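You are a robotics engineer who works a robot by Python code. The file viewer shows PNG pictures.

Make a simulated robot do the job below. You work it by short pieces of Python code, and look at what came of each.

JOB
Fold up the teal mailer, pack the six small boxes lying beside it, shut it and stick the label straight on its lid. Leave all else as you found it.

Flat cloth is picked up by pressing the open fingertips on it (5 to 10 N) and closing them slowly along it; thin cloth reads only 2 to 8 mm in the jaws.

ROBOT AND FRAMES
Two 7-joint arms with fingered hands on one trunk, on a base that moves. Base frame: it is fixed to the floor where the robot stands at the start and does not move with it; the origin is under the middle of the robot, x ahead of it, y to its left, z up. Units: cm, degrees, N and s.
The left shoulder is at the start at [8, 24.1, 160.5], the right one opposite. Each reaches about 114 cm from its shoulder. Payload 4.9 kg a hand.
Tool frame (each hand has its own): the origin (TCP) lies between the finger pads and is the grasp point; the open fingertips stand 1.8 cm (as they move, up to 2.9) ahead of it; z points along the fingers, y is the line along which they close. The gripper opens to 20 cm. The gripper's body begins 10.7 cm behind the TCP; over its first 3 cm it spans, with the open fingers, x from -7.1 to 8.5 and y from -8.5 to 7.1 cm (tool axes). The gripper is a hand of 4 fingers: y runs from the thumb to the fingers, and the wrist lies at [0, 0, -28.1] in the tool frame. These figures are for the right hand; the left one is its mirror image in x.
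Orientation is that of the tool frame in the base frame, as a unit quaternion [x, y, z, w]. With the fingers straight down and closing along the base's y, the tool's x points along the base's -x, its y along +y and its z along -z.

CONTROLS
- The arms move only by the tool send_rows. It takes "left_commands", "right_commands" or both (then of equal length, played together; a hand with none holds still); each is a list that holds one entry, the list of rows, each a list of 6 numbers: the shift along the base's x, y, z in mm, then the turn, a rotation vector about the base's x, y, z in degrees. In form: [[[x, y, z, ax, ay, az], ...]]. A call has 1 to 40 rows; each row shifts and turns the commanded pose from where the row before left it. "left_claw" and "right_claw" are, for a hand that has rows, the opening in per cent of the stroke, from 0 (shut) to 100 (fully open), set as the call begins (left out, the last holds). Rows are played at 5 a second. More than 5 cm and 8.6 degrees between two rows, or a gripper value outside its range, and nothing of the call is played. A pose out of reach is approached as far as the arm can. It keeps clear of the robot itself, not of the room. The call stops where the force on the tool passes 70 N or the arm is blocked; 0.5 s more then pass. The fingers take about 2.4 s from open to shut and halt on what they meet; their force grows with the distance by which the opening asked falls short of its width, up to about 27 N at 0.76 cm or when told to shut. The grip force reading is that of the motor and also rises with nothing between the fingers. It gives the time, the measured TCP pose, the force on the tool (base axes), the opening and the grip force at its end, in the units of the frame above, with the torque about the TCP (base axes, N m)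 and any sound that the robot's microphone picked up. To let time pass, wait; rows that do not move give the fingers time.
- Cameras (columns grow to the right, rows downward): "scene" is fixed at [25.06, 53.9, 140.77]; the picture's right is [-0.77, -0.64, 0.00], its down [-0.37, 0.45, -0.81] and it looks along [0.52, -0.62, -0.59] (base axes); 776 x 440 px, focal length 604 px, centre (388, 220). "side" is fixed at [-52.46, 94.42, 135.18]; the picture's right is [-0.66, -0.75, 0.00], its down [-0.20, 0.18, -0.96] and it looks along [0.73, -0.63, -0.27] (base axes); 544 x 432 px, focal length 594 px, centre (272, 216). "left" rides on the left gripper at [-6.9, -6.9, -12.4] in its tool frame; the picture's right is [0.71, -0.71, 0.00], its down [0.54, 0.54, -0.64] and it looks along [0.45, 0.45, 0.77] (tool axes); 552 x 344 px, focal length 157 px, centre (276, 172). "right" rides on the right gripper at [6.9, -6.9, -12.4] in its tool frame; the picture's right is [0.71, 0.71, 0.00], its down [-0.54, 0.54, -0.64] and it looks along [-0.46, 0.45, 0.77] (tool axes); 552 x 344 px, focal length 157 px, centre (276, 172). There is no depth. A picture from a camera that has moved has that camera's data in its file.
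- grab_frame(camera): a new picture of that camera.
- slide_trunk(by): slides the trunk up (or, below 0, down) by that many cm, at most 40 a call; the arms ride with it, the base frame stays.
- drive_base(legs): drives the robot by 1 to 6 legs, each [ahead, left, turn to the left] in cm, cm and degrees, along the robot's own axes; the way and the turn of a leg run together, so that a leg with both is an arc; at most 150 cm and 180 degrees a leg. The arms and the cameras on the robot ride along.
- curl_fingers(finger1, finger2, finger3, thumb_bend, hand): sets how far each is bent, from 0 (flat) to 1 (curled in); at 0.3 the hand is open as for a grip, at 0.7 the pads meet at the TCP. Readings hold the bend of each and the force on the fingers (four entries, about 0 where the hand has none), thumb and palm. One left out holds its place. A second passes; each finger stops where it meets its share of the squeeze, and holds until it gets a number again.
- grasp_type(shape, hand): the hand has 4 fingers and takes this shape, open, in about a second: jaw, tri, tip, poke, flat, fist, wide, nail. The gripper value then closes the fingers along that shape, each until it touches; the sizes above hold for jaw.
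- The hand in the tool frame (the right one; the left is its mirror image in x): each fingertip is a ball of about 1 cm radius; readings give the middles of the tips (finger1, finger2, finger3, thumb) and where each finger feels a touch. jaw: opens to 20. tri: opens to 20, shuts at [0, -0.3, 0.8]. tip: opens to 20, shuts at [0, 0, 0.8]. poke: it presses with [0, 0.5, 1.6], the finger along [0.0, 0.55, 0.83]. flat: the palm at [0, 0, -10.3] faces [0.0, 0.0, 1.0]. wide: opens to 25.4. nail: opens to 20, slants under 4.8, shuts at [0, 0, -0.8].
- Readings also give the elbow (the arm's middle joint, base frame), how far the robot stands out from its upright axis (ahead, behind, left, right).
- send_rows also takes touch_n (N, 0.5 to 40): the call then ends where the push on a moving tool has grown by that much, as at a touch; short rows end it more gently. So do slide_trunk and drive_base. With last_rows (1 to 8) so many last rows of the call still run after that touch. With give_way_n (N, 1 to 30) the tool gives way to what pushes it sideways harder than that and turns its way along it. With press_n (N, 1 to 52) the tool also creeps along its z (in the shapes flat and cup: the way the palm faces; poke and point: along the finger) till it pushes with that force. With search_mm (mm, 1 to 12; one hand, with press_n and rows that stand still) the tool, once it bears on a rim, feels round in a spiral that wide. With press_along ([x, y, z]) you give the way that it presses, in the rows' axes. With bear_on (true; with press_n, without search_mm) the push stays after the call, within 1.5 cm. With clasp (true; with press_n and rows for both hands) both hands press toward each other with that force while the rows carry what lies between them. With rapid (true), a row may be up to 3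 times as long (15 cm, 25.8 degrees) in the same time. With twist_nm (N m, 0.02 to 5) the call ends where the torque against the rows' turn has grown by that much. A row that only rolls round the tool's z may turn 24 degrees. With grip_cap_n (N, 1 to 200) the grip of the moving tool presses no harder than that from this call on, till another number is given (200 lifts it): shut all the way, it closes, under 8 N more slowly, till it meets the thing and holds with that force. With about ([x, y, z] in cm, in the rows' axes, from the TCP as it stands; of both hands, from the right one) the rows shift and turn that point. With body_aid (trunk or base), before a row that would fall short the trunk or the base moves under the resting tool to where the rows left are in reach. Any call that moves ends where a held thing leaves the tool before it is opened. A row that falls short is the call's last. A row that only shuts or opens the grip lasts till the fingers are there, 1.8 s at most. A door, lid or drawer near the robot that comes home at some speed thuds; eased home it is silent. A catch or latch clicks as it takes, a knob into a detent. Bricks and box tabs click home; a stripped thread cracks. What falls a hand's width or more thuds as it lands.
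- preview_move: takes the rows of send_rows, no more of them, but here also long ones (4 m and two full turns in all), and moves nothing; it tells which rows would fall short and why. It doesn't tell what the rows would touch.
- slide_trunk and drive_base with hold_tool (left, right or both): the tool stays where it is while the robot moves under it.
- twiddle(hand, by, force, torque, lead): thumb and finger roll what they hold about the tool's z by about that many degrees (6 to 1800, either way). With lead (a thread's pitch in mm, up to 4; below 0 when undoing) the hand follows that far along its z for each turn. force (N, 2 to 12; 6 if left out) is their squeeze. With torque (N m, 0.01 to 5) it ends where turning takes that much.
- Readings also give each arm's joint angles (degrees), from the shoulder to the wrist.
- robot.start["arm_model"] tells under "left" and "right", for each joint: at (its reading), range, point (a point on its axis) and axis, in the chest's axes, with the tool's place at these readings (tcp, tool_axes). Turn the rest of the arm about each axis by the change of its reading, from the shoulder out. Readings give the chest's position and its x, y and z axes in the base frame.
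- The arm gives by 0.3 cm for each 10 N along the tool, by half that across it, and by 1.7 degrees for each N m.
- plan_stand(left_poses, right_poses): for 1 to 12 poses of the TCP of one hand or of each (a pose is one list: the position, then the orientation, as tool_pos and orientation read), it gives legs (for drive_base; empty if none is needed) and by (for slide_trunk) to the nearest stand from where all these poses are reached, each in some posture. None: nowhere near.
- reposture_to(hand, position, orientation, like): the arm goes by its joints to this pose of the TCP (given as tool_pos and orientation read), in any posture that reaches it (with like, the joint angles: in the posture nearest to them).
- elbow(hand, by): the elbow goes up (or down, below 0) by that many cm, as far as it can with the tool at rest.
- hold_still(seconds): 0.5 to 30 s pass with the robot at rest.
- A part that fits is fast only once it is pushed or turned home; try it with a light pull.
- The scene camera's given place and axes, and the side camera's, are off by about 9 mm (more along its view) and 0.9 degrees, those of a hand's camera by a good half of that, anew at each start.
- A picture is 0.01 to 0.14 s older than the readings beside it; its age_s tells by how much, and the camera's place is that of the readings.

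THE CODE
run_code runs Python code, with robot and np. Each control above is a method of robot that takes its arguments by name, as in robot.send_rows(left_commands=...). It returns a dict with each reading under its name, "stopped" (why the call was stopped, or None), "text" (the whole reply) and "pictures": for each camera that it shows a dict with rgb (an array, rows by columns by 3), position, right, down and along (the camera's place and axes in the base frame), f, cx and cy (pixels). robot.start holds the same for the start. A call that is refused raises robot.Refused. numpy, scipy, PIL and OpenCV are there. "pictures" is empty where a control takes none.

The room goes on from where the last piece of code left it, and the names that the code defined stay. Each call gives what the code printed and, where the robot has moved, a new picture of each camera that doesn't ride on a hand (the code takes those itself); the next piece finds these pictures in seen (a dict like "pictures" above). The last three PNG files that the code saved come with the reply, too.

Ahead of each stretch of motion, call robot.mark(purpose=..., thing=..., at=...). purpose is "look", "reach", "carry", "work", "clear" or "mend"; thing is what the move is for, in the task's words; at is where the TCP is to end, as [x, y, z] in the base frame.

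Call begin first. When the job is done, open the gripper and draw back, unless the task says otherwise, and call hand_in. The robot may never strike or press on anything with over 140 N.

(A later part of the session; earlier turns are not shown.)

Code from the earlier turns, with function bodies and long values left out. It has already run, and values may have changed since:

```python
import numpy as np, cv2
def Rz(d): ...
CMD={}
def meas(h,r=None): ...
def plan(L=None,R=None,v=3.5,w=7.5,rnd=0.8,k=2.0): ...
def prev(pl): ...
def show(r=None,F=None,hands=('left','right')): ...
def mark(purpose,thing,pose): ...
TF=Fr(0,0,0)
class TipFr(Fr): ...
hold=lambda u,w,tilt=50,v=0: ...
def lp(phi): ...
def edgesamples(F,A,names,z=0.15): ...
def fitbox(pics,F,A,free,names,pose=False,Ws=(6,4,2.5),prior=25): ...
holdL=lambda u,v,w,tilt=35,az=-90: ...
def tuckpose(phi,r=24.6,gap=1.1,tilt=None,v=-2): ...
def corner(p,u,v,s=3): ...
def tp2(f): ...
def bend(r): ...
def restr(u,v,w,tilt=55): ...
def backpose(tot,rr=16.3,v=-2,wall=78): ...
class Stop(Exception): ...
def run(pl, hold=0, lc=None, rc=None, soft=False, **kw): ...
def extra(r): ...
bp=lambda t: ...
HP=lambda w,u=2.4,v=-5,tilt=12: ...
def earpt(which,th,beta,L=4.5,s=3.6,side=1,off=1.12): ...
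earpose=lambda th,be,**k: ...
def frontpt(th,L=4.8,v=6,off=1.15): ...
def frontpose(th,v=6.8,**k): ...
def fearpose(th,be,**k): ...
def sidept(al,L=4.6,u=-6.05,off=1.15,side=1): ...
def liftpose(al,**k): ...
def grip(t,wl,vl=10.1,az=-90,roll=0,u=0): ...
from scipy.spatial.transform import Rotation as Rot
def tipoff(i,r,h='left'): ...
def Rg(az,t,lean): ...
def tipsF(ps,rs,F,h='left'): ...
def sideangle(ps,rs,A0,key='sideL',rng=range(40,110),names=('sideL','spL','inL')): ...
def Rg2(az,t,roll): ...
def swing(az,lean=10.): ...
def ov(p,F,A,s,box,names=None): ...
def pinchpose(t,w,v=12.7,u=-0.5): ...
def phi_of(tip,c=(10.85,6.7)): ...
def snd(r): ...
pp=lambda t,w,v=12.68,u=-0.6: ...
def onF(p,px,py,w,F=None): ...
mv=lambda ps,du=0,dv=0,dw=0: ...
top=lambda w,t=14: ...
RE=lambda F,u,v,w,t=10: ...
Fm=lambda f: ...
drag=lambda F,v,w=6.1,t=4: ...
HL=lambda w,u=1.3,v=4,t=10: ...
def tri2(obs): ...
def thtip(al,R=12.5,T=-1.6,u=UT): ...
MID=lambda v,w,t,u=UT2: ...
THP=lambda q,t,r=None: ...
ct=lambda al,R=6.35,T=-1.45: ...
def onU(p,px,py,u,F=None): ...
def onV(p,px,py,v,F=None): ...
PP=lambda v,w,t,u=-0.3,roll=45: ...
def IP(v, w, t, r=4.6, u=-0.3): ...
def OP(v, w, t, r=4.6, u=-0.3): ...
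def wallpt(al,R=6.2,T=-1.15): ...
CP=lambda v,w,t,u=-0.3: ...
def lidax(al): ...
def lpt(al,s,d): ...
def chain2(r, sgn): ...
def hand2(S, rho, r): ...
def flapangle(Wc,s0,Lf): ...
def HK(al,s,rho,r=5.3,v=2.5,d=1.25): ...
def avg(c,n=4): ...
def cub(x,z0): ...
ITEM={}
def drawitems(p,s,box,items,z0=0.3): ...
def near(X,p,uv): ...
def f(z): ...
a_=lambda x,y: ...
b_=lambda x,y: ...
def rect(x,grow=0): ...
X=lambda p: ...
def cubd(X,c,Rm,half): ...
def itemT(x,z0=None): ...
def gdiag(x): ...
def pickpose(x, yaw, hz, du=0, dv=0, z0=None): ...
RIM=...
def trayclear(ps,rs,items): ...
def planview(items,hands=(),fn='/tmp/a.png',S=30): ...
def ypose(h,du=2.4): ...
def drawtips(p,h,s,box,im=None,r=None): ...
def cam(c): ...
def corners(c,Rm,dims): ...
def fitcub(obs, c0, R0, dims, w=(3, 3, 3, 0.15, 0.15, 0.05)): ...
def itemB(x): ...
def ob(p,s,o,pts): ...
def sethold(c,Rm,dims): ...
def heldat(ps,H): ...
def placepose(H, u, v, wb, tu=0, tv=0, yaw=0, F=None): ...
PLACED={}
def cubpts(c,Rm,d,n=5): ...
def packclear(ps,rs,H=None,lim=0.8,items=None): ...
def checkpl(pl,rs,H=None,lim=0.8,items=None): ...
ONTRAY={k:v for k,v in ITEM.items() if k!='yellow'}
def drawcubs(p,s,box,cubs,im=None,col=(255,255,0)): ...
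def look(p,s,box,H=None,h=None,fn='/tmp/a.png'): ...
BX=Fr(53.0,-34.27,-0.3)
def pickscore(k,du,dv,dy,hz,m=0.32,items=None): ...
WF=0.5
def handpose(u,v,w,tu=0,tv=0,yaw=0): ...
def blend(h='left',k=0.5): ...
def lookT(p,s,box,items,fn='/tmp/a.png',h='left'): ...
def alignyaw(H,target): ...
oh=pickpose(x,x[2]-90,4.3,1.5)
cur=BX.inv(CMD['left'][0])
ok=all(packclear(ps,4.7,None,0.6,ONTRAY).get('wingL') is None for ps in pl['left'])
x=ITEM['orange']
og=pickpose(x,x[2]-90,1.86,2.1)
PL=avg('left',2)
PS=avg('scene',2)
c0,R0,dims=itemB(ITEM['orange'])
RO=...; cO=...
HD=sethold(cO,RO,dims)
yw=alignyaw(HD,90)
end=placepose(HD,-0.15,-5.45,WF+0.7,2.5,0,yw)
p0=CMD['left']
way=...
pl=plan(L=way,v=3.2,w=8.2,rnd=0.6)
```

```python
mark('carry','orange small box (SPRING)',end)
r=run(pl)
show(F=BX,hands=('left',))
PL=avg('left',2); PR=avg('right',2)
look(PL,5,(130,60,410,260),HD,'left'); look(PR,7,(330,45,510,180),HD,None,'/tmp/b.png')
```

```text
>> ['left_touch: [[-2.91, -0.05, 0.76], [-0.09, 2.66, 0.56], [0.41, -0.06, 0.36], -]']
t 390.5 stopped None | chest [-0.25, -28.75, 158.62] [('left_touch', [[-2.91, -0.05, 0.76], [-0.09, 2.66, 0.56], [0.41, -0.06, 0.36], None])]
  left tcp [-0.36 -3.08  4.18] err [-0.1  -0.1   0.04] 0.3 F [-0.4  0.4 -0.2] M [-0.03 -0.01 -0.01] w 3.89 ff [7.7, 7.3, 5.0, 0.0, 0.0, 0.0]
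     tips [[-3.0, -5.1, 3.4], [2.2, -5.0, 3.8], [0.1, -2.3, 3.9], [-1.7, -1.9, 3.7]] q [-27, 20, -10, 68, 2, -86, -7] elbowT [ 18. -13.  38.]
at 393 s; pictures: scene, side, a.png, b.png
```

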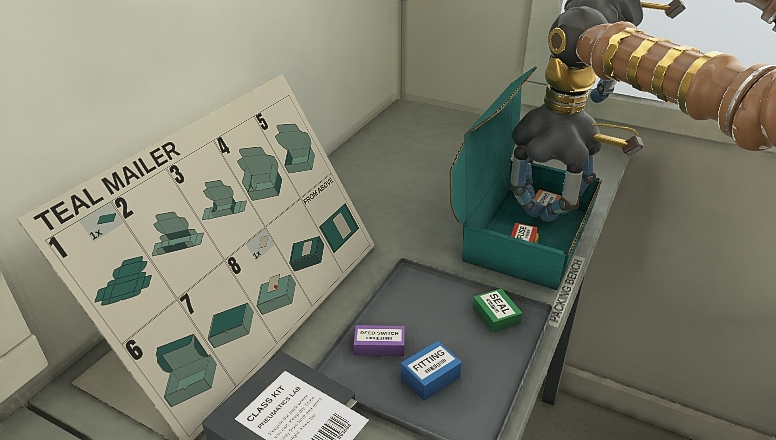

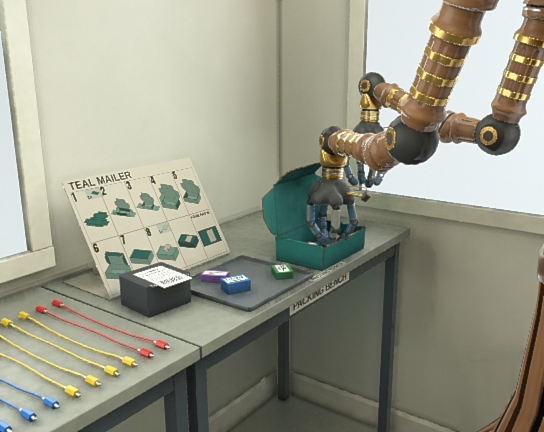

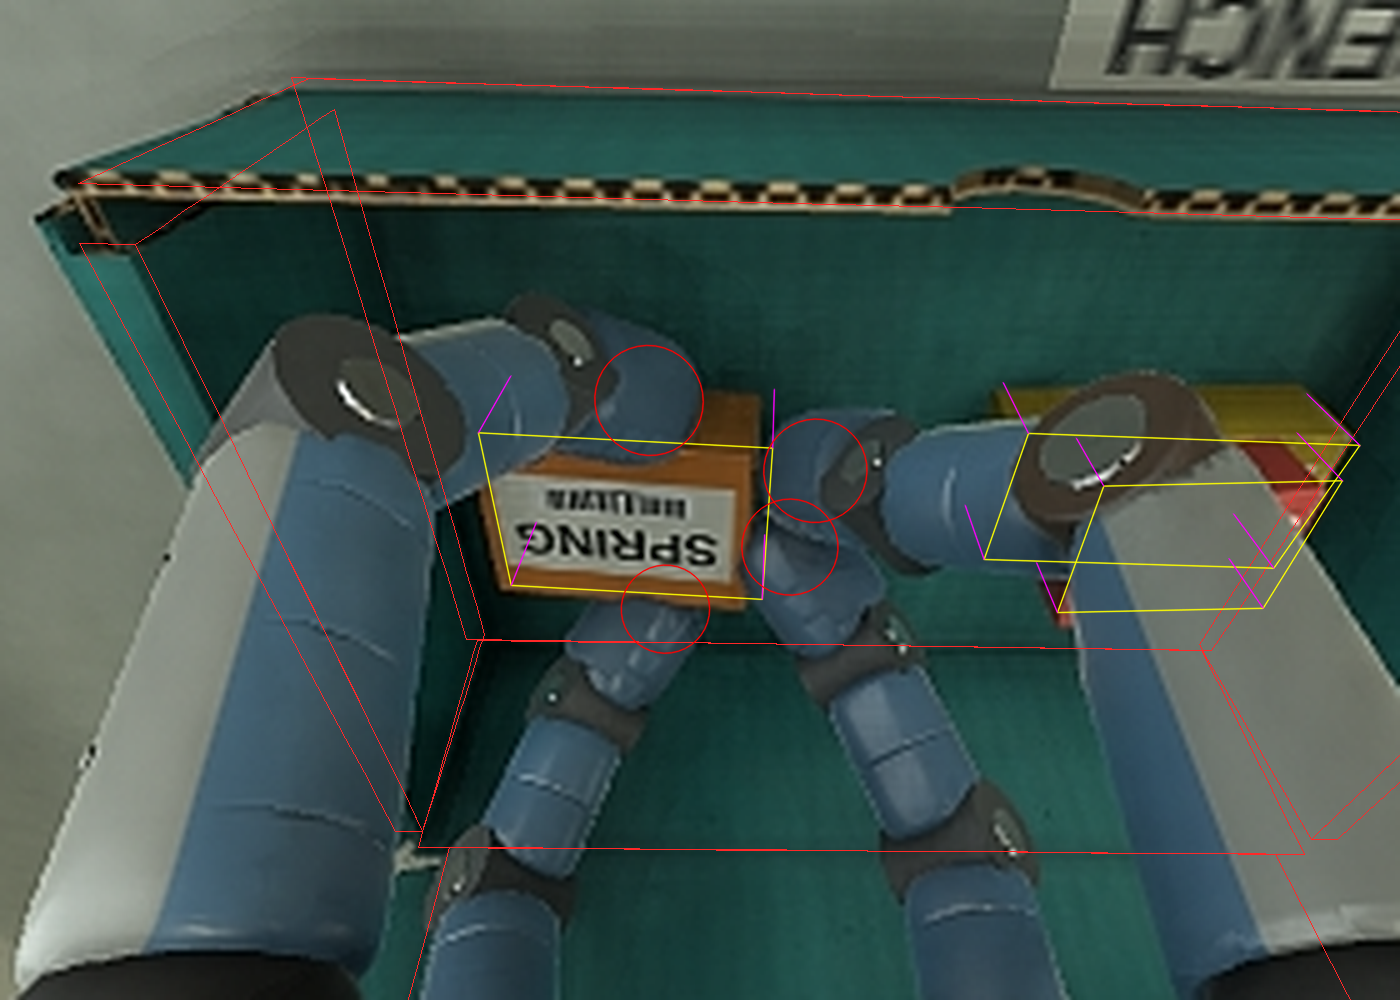

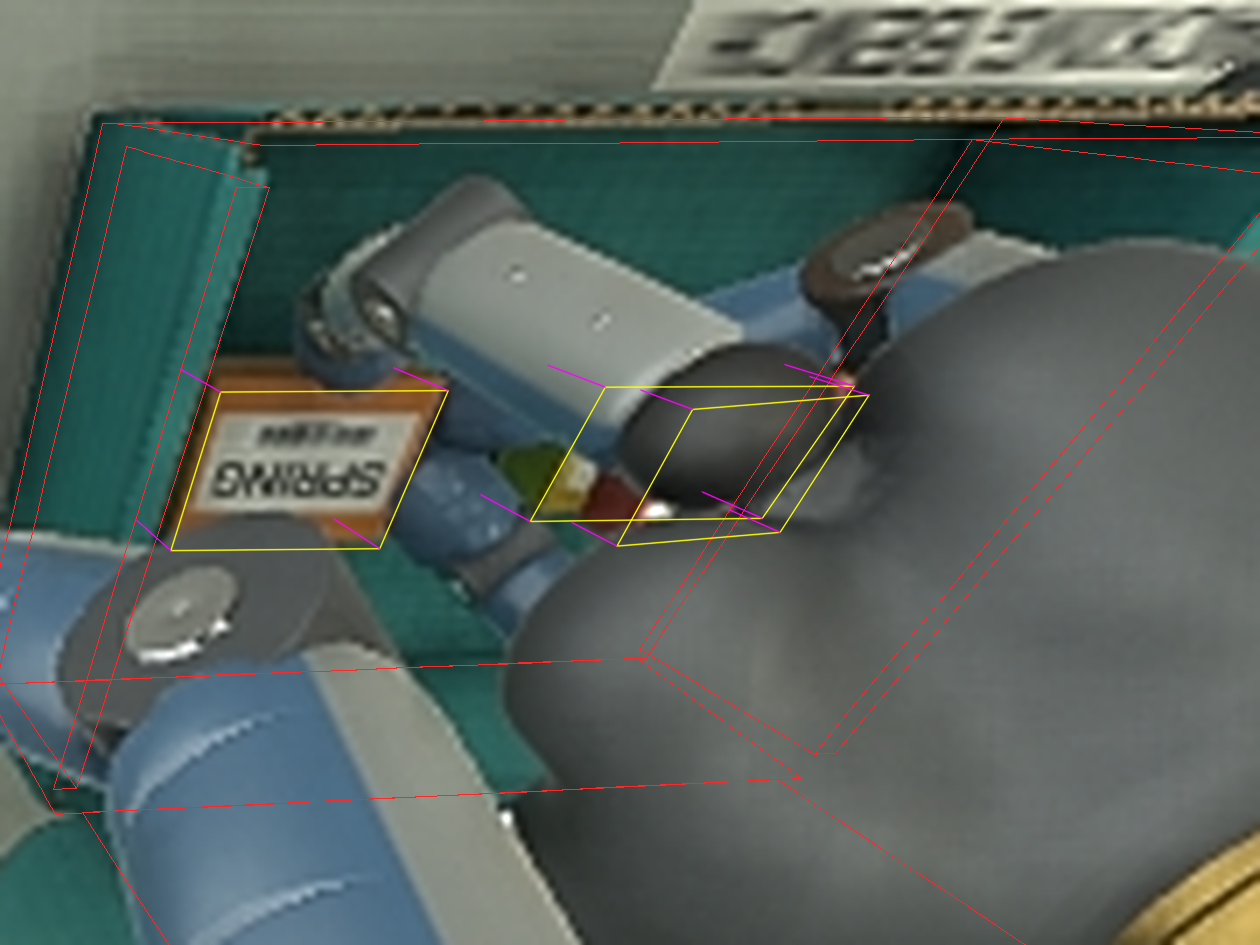

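```python
tg=placepose(HD,-0.05,-5.4,WF-0.12,1.2,0,yw-0.5)
mark('carry','orange small box (SPRING)',tg)
r=run(plan(L=[tg],v=0.35,w=1,k=0.5),hold=2)
show(F=BX,hands=('left',))
c_,R_=heldat(meas('left'),HD); print('box centre',BX.inv(c_).round(2))
PLACED['orange']=(BX.p([-0.15,-5.6,WF+1.15]),BX.R@Rz(90),np.array(ITEM['orange'][3:6]))
RIM[1]=([68.35,-18.0,0],[68.9,8.8,1.35])
PS=avg('scene',3); lookT(PS,8,(340,270,540,410),ONTRAY,'/tmp/a.png')
x=ITEM['purple']
for du in (0,0.3,0.5):
    for dy in (0,4,-4): print(du,dy,trayclear(pickpose(x,x[2]+dy,1.45,du),4.25,ONTRAY))
ps=pickpose(x,x[2]-90,1.45,0.3); c,Rm,d=itemB(x); Hp=dict(o=ps[1].T@(c+[0,0,0.15]-ps[0]),R=ps[1].T@Rm,d=d)
for tv in (0,4,8):
    e=placepose(Hp,-0.15,-5.75,WF+2.3,2,tv,0); print(tv,BX.inv(e[0]).round(2),packclear(e,4.25,None,1.0))
```

```text
>> ['left_mean force: [0.23, 0.08, -0.08]', 'left_touch: [[-2.9, -0.04, 0.66], [-0.04, 2.73, 0.62], [0.45, -0.04, 0.41], -]', 'right_mean force: [-0.17, 0.23, -0.09]']
t 394.9 stopped None | chest [-0.21, -28.75, 158.62] [('left_touch', [[-2.9, -0.04, 0.66], [-0.04, 2.73, 0.62], [0.45, -0.04, 0.41], None])]
  left tcp [-0.18 -3.15  3.36] err [-0.07 -0.21  0.08] 0.1 F [-1.2  0.   0.6] M [-0.05  0.03  0.05] w 3.89 ff [7.8, 7.6, 4.8, 0.1, 0.0, 0.0]
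     tips [[-2.8, -5.2, 2.7], [2.4, -5.1, 2.9], [0.3, -2.4, 3.1], [-1.5, -2.0, 2.9]] q [-27, 21, -10, 65, 3, -85, -8] elbowT [ 19. -13.  39.]
box centre [-0.13 -5.61  1.78]
0 0 {'purple': (0.27, 'f1tip'), 'blue': (-0.26, 'thdist'), 'rim': (0.17, 'f2tip')}
0 4 {'purple': (0.05, 'f2tip'), 'blue': (-0.22, 'thdist'), 'rim': (0.11, 'f2tip')}
0 -4 {'purple': (0.05, 'f1tip'), 'blue': (-0.28, 'thdist'), 'rim': (0.25, 'f2tip')}
0.3 0 {'purple': (0.27, 'f1tip'), 'blue': (-0.09, 'thdist'), 'rim': (-0.01, 'f2tip')}
0.3 4 {'purple': (0.05, 'thtip'), 'blue': (-0.05, 'thdist'), 'rim': (-0.06, 'f2tip'), 'disp': (1.38, 'f3mid')}
0.3 -4 {'purple': (0.05, 'f1tip'), 'blue': (-0.12, 'thdist'), 'rim': (0.06, 'f2tip')}
0.5 0 {'purple': (0.27, 'f1tip'), 'blue': (0.02, 'thdist'), 'rim': (-0.11, 'f2tip'), 'disp': (1.45, 'f3mid')}
0.5 4 {'purple': (0.05, 'thtip'), 'blue': (0.07, 'thdist'), 'rim': (-0.14, 'f2tip'), 'disp': (1.29, 'f3mid')}
0.5 -4 {'purple': (0.05, 'f1tip'), 'blue': (-0.0, 'thdist'), 'rim': (-0.05, 'f2tip')}
0 [-0.19 -5.45  4.96] {'spR': (-0.2, 'f1mid'), 'inR': (-0.2, 'f1mid'), 'orange': (0.64, 'f1tip')}
4 [-0.19 -5.37  5.16] {'spR': (0.2, 'f1mid'), 'inR': (0.2, 'f1mid'), 'orange': (0.67, 'thtip')}
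8 [-0.19 -5.3   5.35] {'spR': (0.5, 'f1dist'), 'inR': (0.5, 'f1dist'), 'orange': (0.66, 'thtip')}
at 397 s; pictures: scene, side, a.png
```

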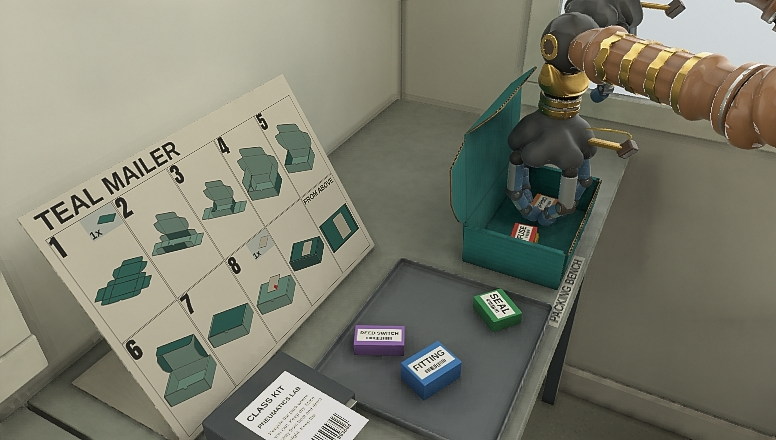

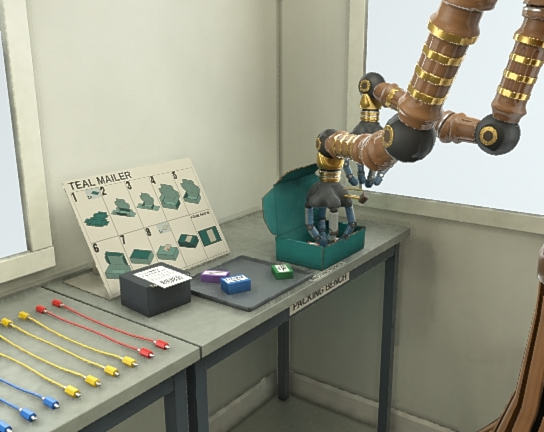

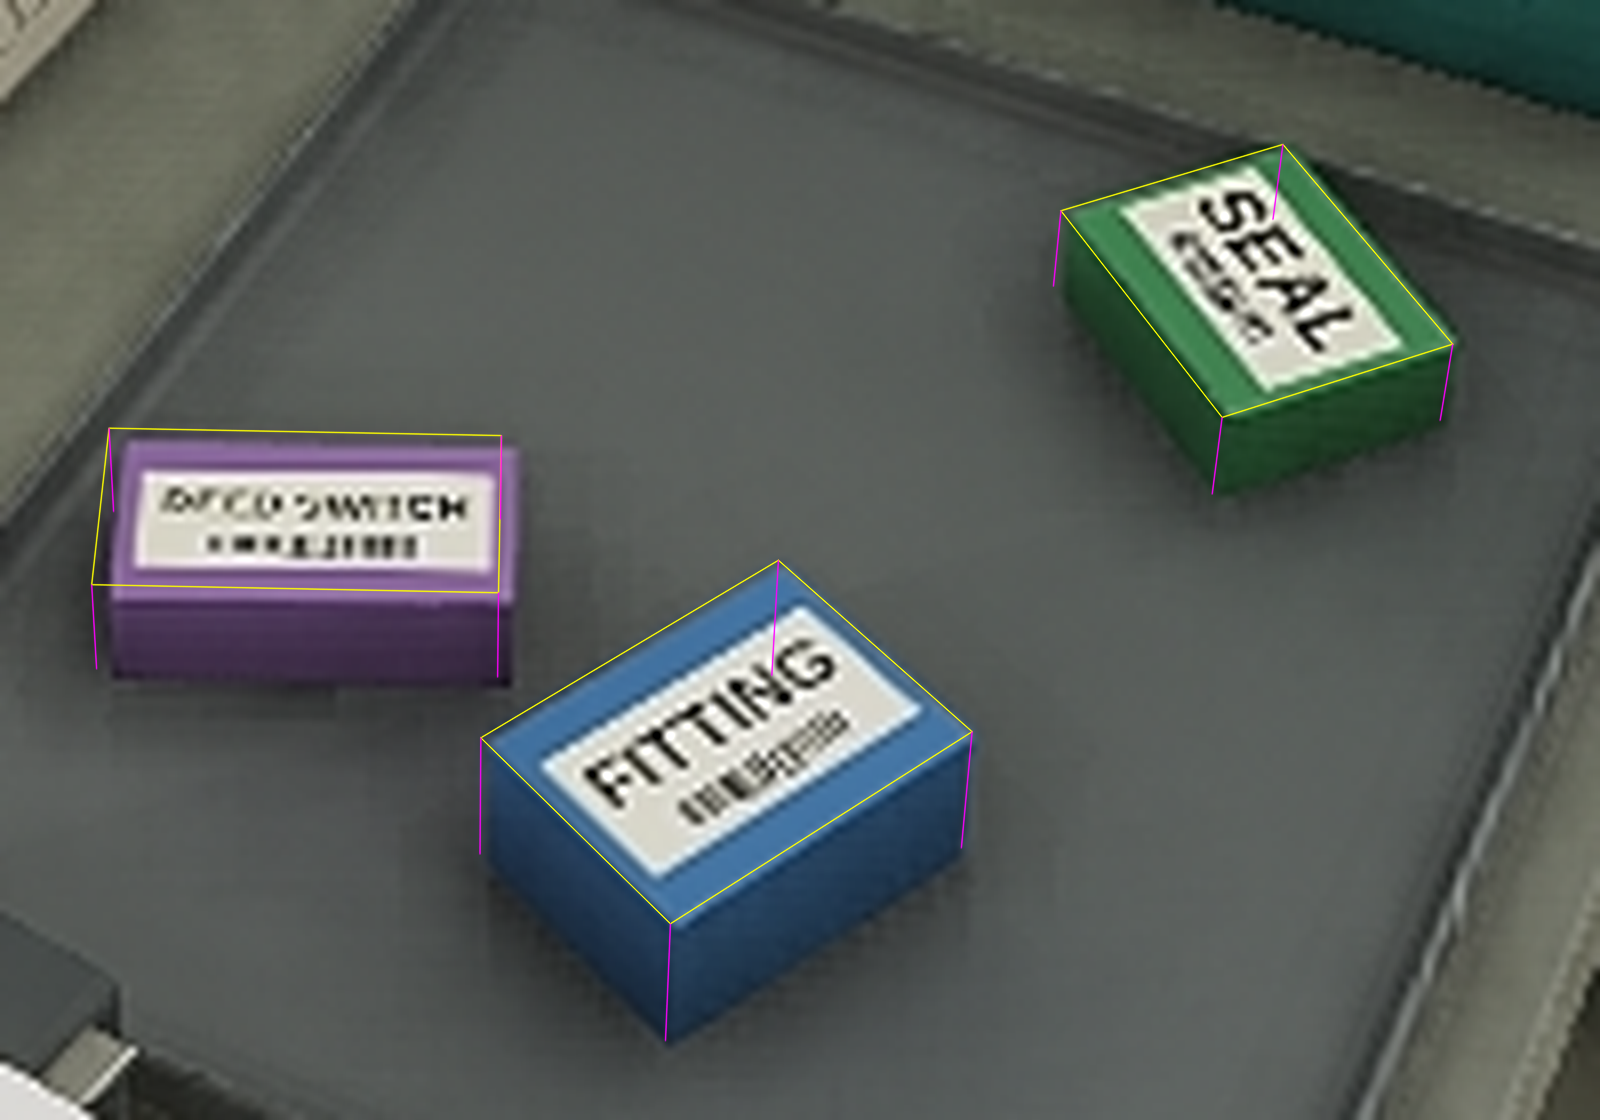

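```python
ITEM['purple'][:2]-=[0.2,-0.05]; ITEM['blue'][:2]+=[0.03,0.05]
x=ITEM['purple']
ph=pickpose(x,x[2]-90,4.2,0.25)
tg=mv(CMD['left'],0,0,-0.3)
r=run({'left':[tg]},hold=1); print(r['left_wrist_force'],r['left_finger forces'])
cur=BX.inv(CMD['left'][0])
way=[handpose(-0.4,cur[1],5.2,3,0,1),handpose(-1.5,cur[1]+0.3,7.8,7,0,0),handpose(-3.4,cur[1]+2.5,10.5,8,0,0),handpose(-3.6,16,10.8,4,0,-25),handpose(1,26.5,10.0,0,0,-45),mv(ph,-1.5,-1.5,2.0),ph]
pl=plan(L=way,v=3.5,w=8.2,rnd=0.6)
checkpl(pl,4.7,None,1.0,ONTRAY)
ok=all(packclear(ps,4.7,None,0.6,ONTRAY).get('wingL') is None for ps in pl['left'])
if ok:
    mark('clear','orange small box (SPRING)',way[2])
    r=run({'left':[CMD['left']]},lc=37,grip_cap_n=200)
    print(r['left_grip_width'])
    mark('reach','purple small box (REED SWITCH)',ph)
    r=run(pl)
    show(F=TF,hands=('left',))
    PL=avg('left',3); PR=avg('right',2)
    lookT(PL,6,(150,70,400,240),ONTRAY); look(PR,7,(330,45,510,180),None,None,'/tmp/b.png')
```

```text
>> ['left_touch: [[-2.84, -0.11, 0.71], [-0.14, 2.73, 0.59], [0.35, 0.09, 0.35], -]']
[-0.5, -0.3, 1.5] [8.1, 8.0, 5.3, 0.0, 0.0, 0.0]
0 [-0.3 -2.9  4.3] {'orange': (0.55, 'f1tip')}
  >> ['left_mean force: [-0.07, 0.3, 0.81]', 'right_mean force: [0.08, 0.11, 0.18]']
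7.41
t 404.1 stopped None | chest [-0.2, -28.55, 158.74] []
  left tcp [63.42 -0.66  5.75] err [-0.08  0.05  0.06] 0.4 F [-0.1  0.  -0.4] M [ 0.01 -0.03 -0.04] w 7.41 ff [0.1, 0.0, 0.1, 0.0, 0.0, 0.0]
     tips [[59.0, 0.9, 5.0], [61.9, -5.2, 4.9], [67.8, -2.2, 5.0], [65.0, 3.8, 4.9]] q [2, 22, 1, 67, -1, -89, -112] elbowT [22. -3. 39.]
at 404 s; pictures: scene, side, a.png, b.png
```

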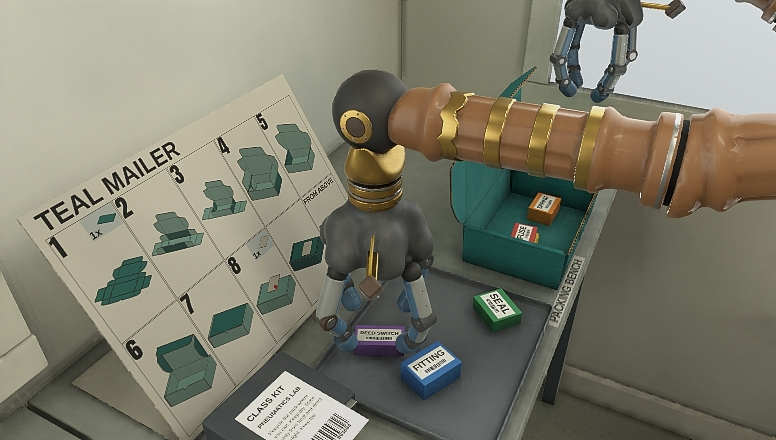

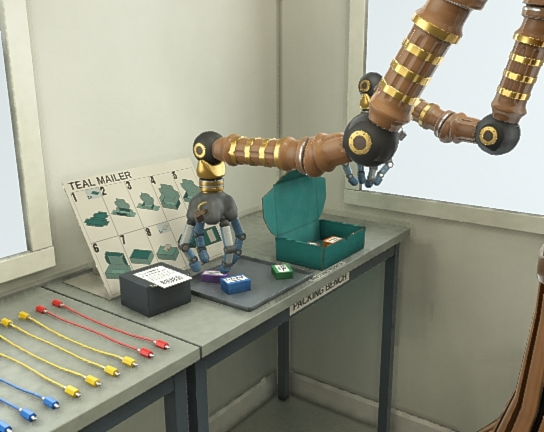

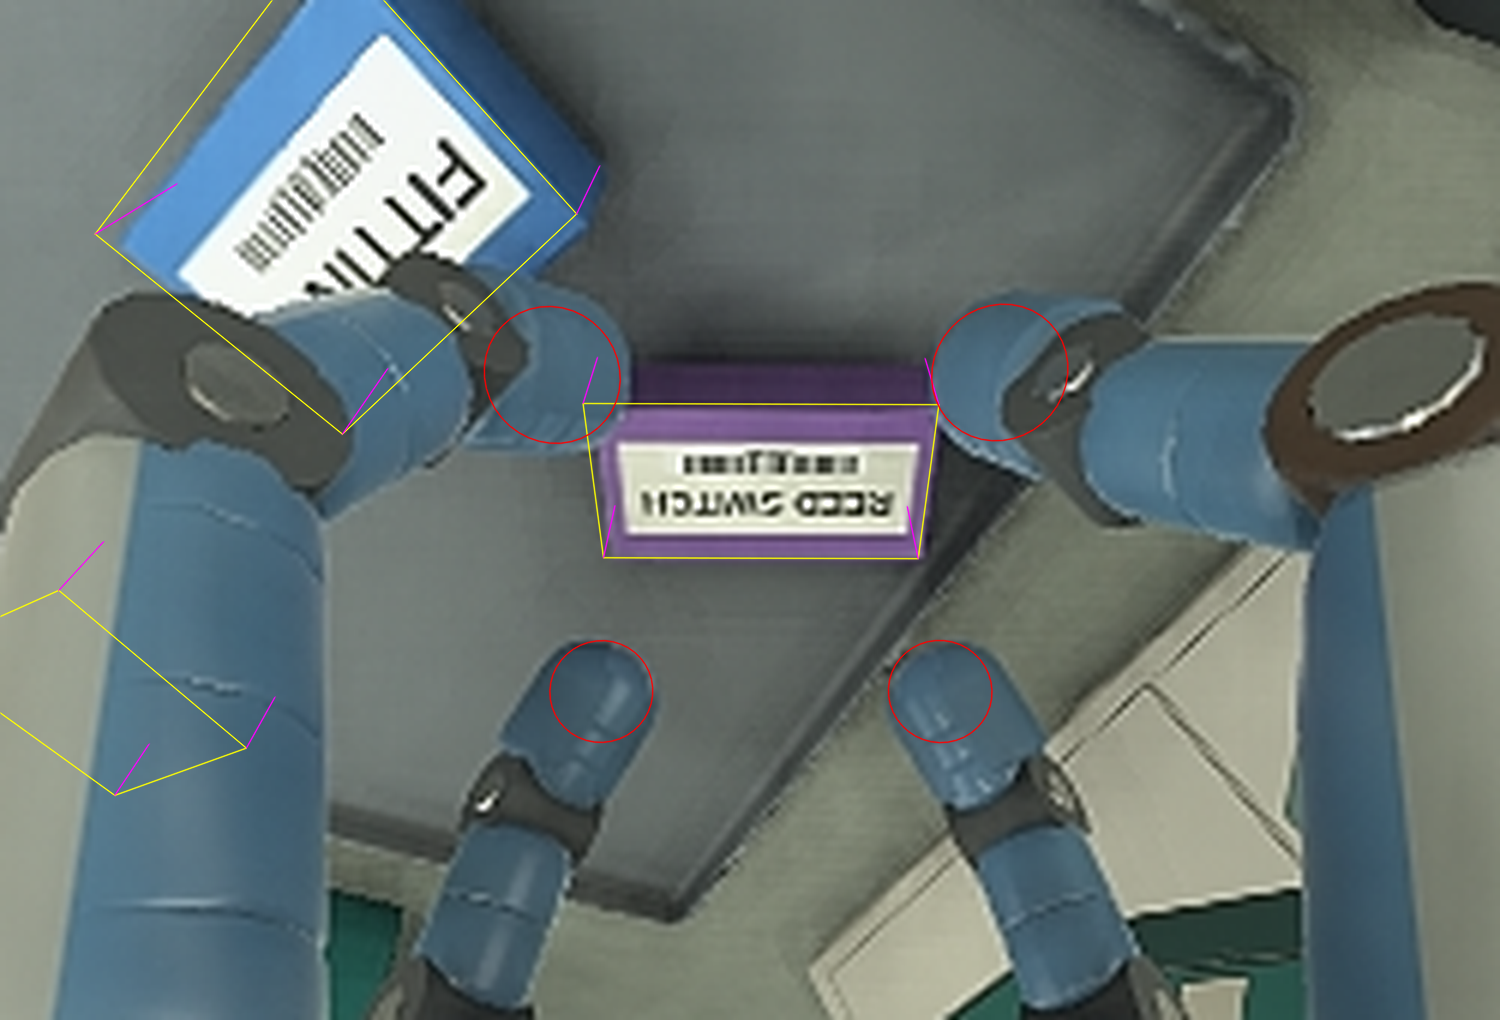

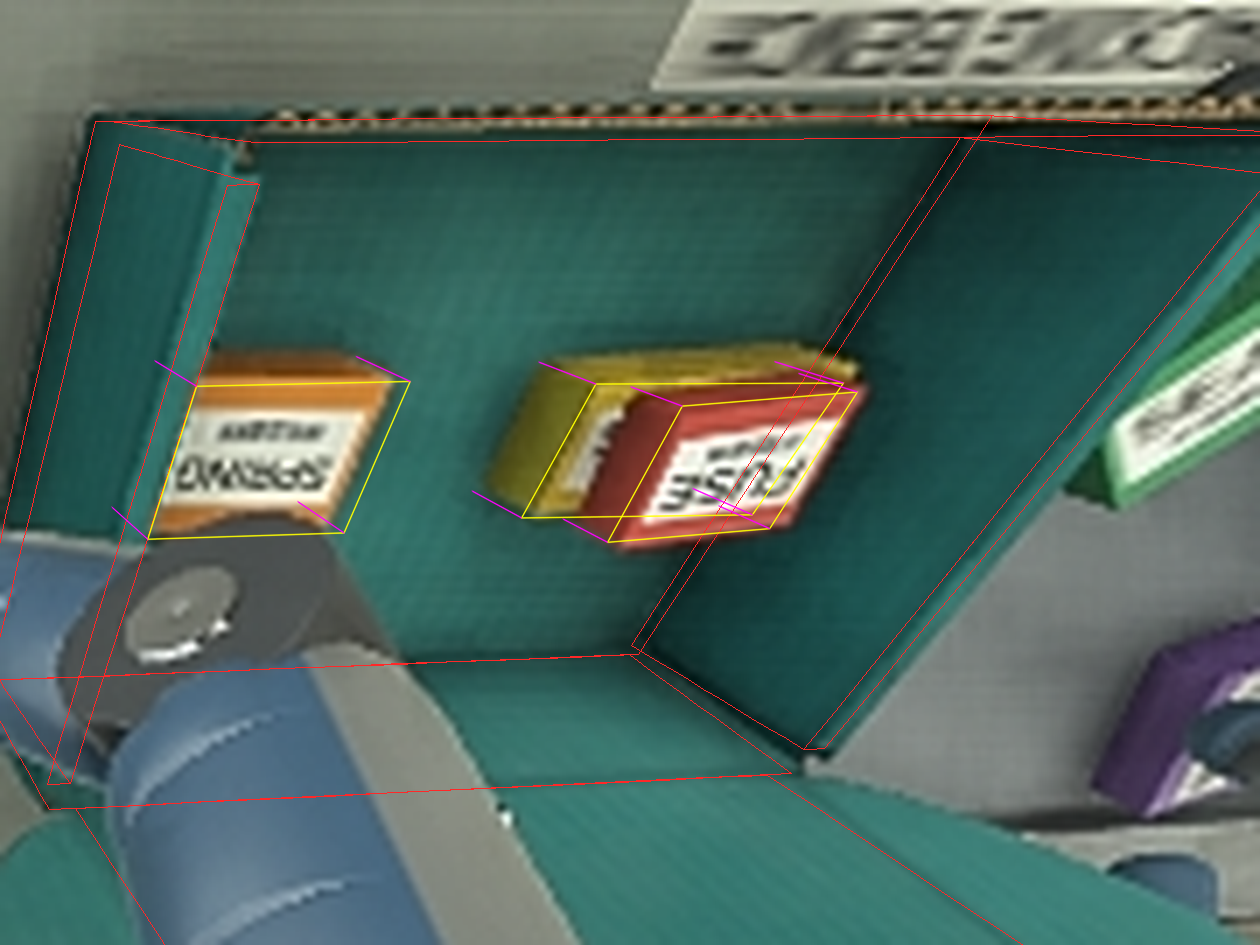

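```python
PLACED['orange']=(BX.p([-0.15,-5.8,WF+1.1]),BX.R@Rz(89),np.array(ITEM['orange'][3:6]))
blend('left',0.5)
x=ITEM['purple']
pg=pickpose(x,x[2]-90,1.45,0.2)
mark('reach','purple small box (REED SWITCH)',pg)
r=run(plan(L=[mv(pg,0,0,1.5),pg],v=0.8,w=3,k=1),lc=32,touch_n=4)
show(F=TF,hands=('left',))
if abs(TF.inv(meas('left')[0])[2]-TF.inv(pg[0])[2])<0.25:
    r=run({'left':[CMD['left']]},hold=1,lc=24.5)
    show(F=TF,hands=('left',))
PL=avg('left',2); PS=avg('scene',2)
lookT(PL,7,(180,90,380,230),ONTRAY); lookT(PS,9,(320,290,450,400),ONTRAY,'/tmp/b.png')
```

```text
>> ['left_touch: [[-6.31, -0.04, 0.05], -, -, -]', "stopped in row 5 (left hand): the force on the tool changed by as much as was asked; the commanded pose now lies on the row's line, as far along as the tool got"]
t 406.0 stopped stopped in row 5 (left hand): the force on the tool changed by as much as was asked; the commanded pose now lies on the row's line, as far along as the tool got | chest [-0.19, -28.53, 158.74] [('left_touch', [[-6.31, -0.04, 0.05], None, None, None])]
  left tcp [63.53 -0.65  3.27] err [0. 0. 0.] 0.0 F [0.8 0.1 1. ] M [0.02 0.04 0.01] w 6.34 ff [0.7, 0.0, 0.0, 0.0, 0.0, 0.0]
     tips [[59.6, 0.8, 2.5], [62.1, -4.6, 2.5], [67.5, -2.1, 2.4], [64.9, 3.2, 2.5]] q [2, 23, 1, 62, 0, -85, -112] elbowT [23. -3. 39.]
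at 406 s; pictures: scene, side, a.png, b.png
```

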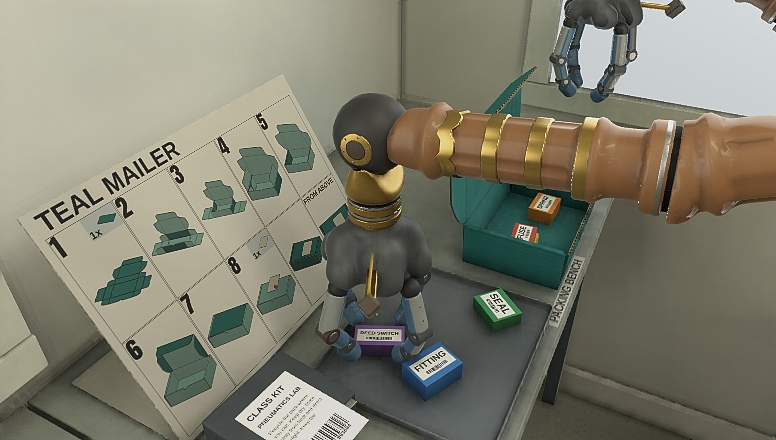

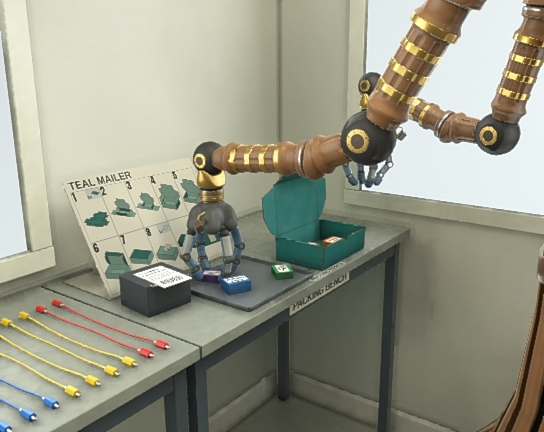

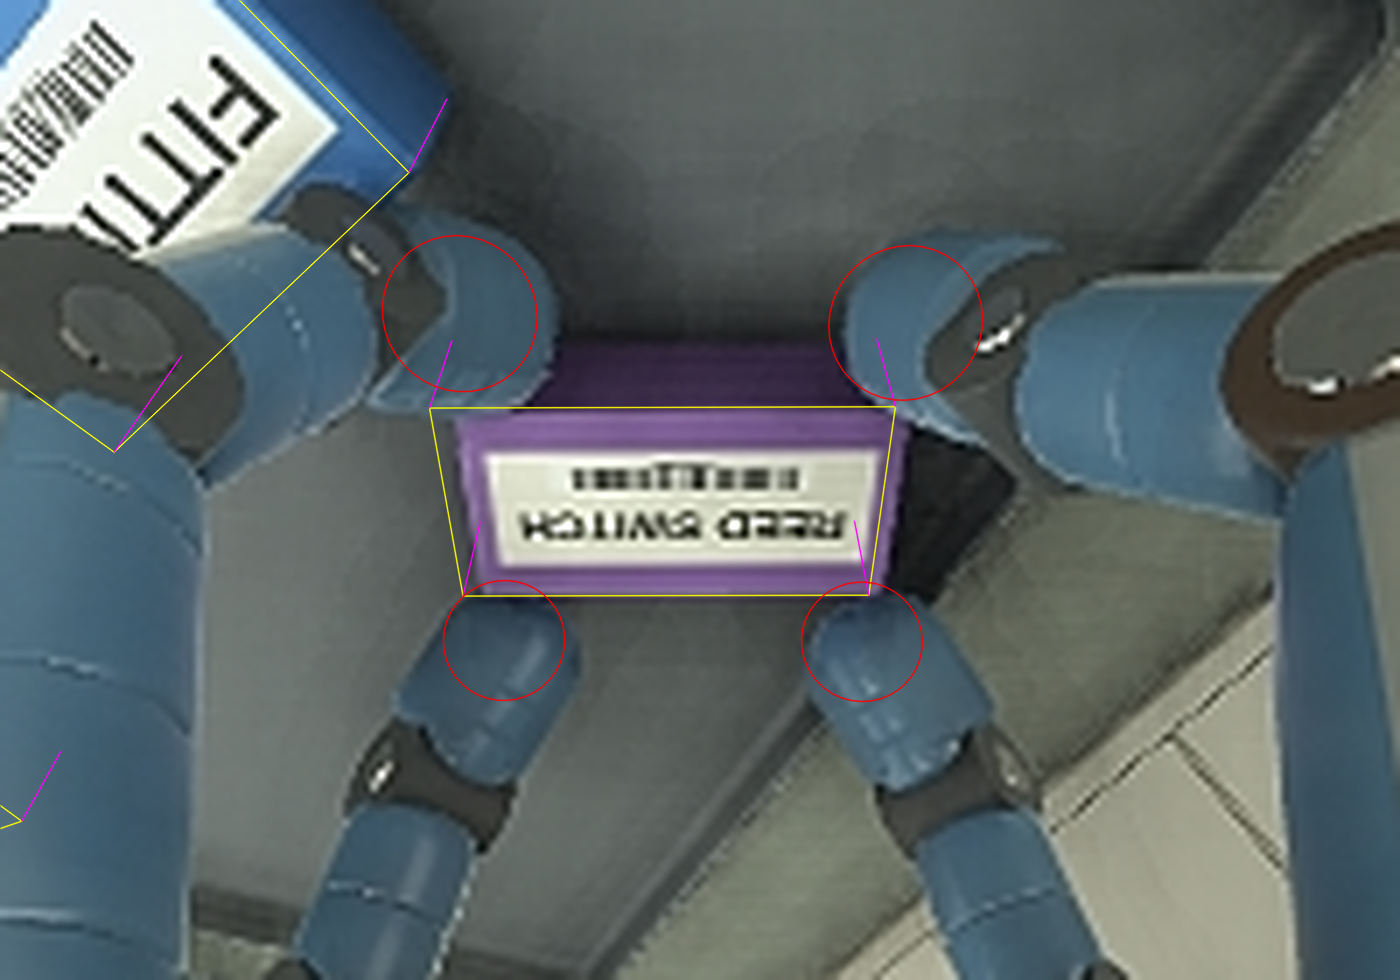

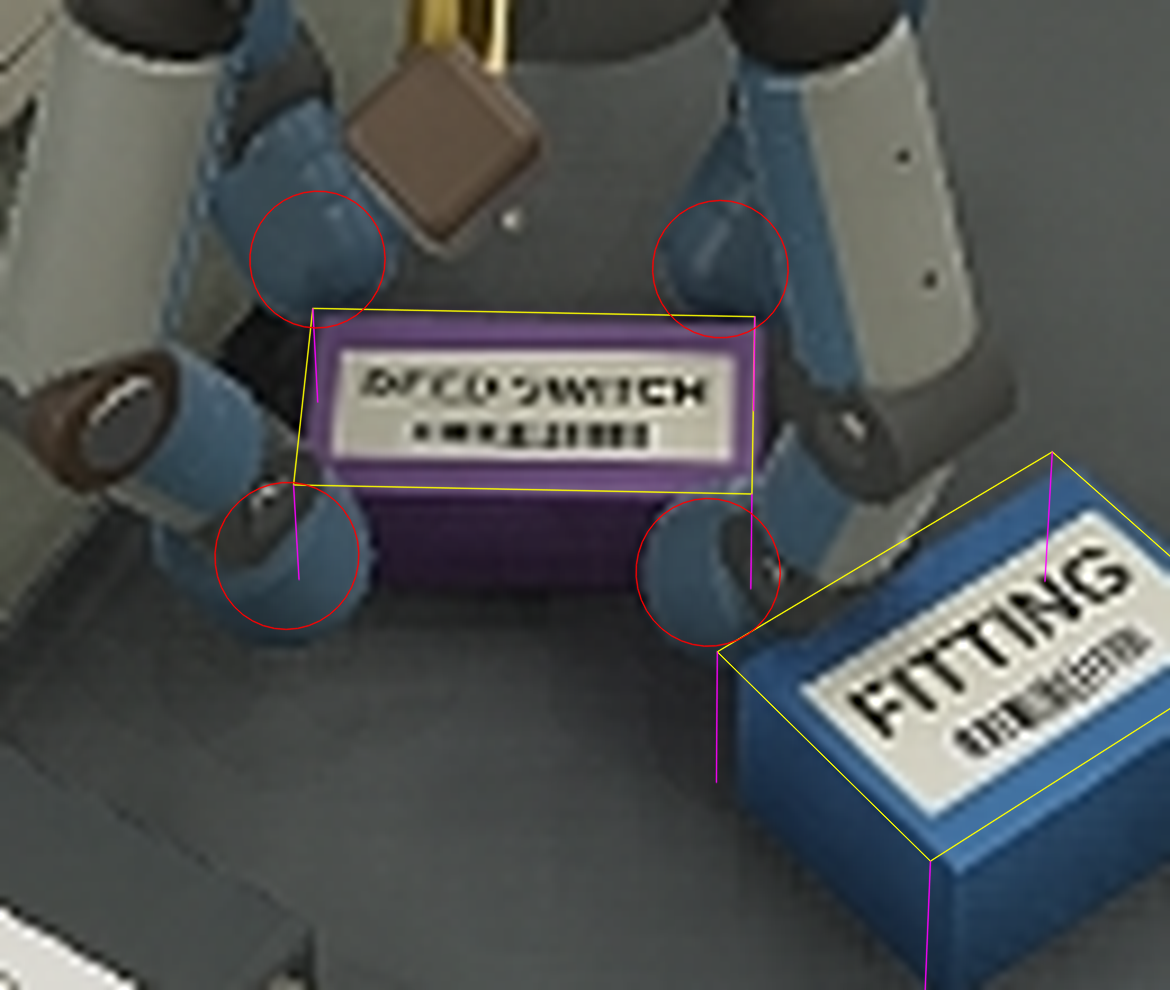

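```python
x=ITEM['purple']
n1=pickpose(x,x[2]-90,1.78,-0.35); pg=pickpose(x,x[2]-90,1.42,0.15)
r=run({'left':[n1,pickpose(x,x[2]-90,1.62,-0.1),pg]},hold=1)
show(F=TF,hands=('left',))
if abs(TF.inv(meas('left')[0])[2]-TF.inv(pg[0])[2])<0.2:
    r=run({'left':[CMD['left']]},hold=1,lc=24.5)
    show(F=TF,hands=('left',))
PL=avg('left',2); PS=avg('scene',2)
lookT(PL,7,(180,90,380,230),ONTRAY); lookT(PS,9,(320,290,480,410),ONTRAY,'/tmp/b.png')
```

```text
>> ['left_touch: [[-6.6, 0.01, -0.11], -, -, -]']
t 407.0 stopped None | chest [-0.2, -28.58, 158.74] [('left_touch', [[-6.6, 0.01, -0.11], None, None, None])]
  left tcp [63.32 -0.9   3.14] err [-0.1  -0.15  0.23] 0.5 F [ 1.2 -1.2  3.8] M [0.03 0.23 0.03] w 6.34 ff [3.3, 0.0, 0.0, 0.0, 0.0, 0.0]
     tips [[59.3, 0.4, 2.3], [61.9, -4.8, 2.3], [67.3, -2.3, 2.3], [64.7, 3.0, 2.3]] q [2, 23, 1, 62, 0, -85, -112] elbowT [22. -3. 39.]
at 407 s; pictures: scene, side, a.png, b.png
```

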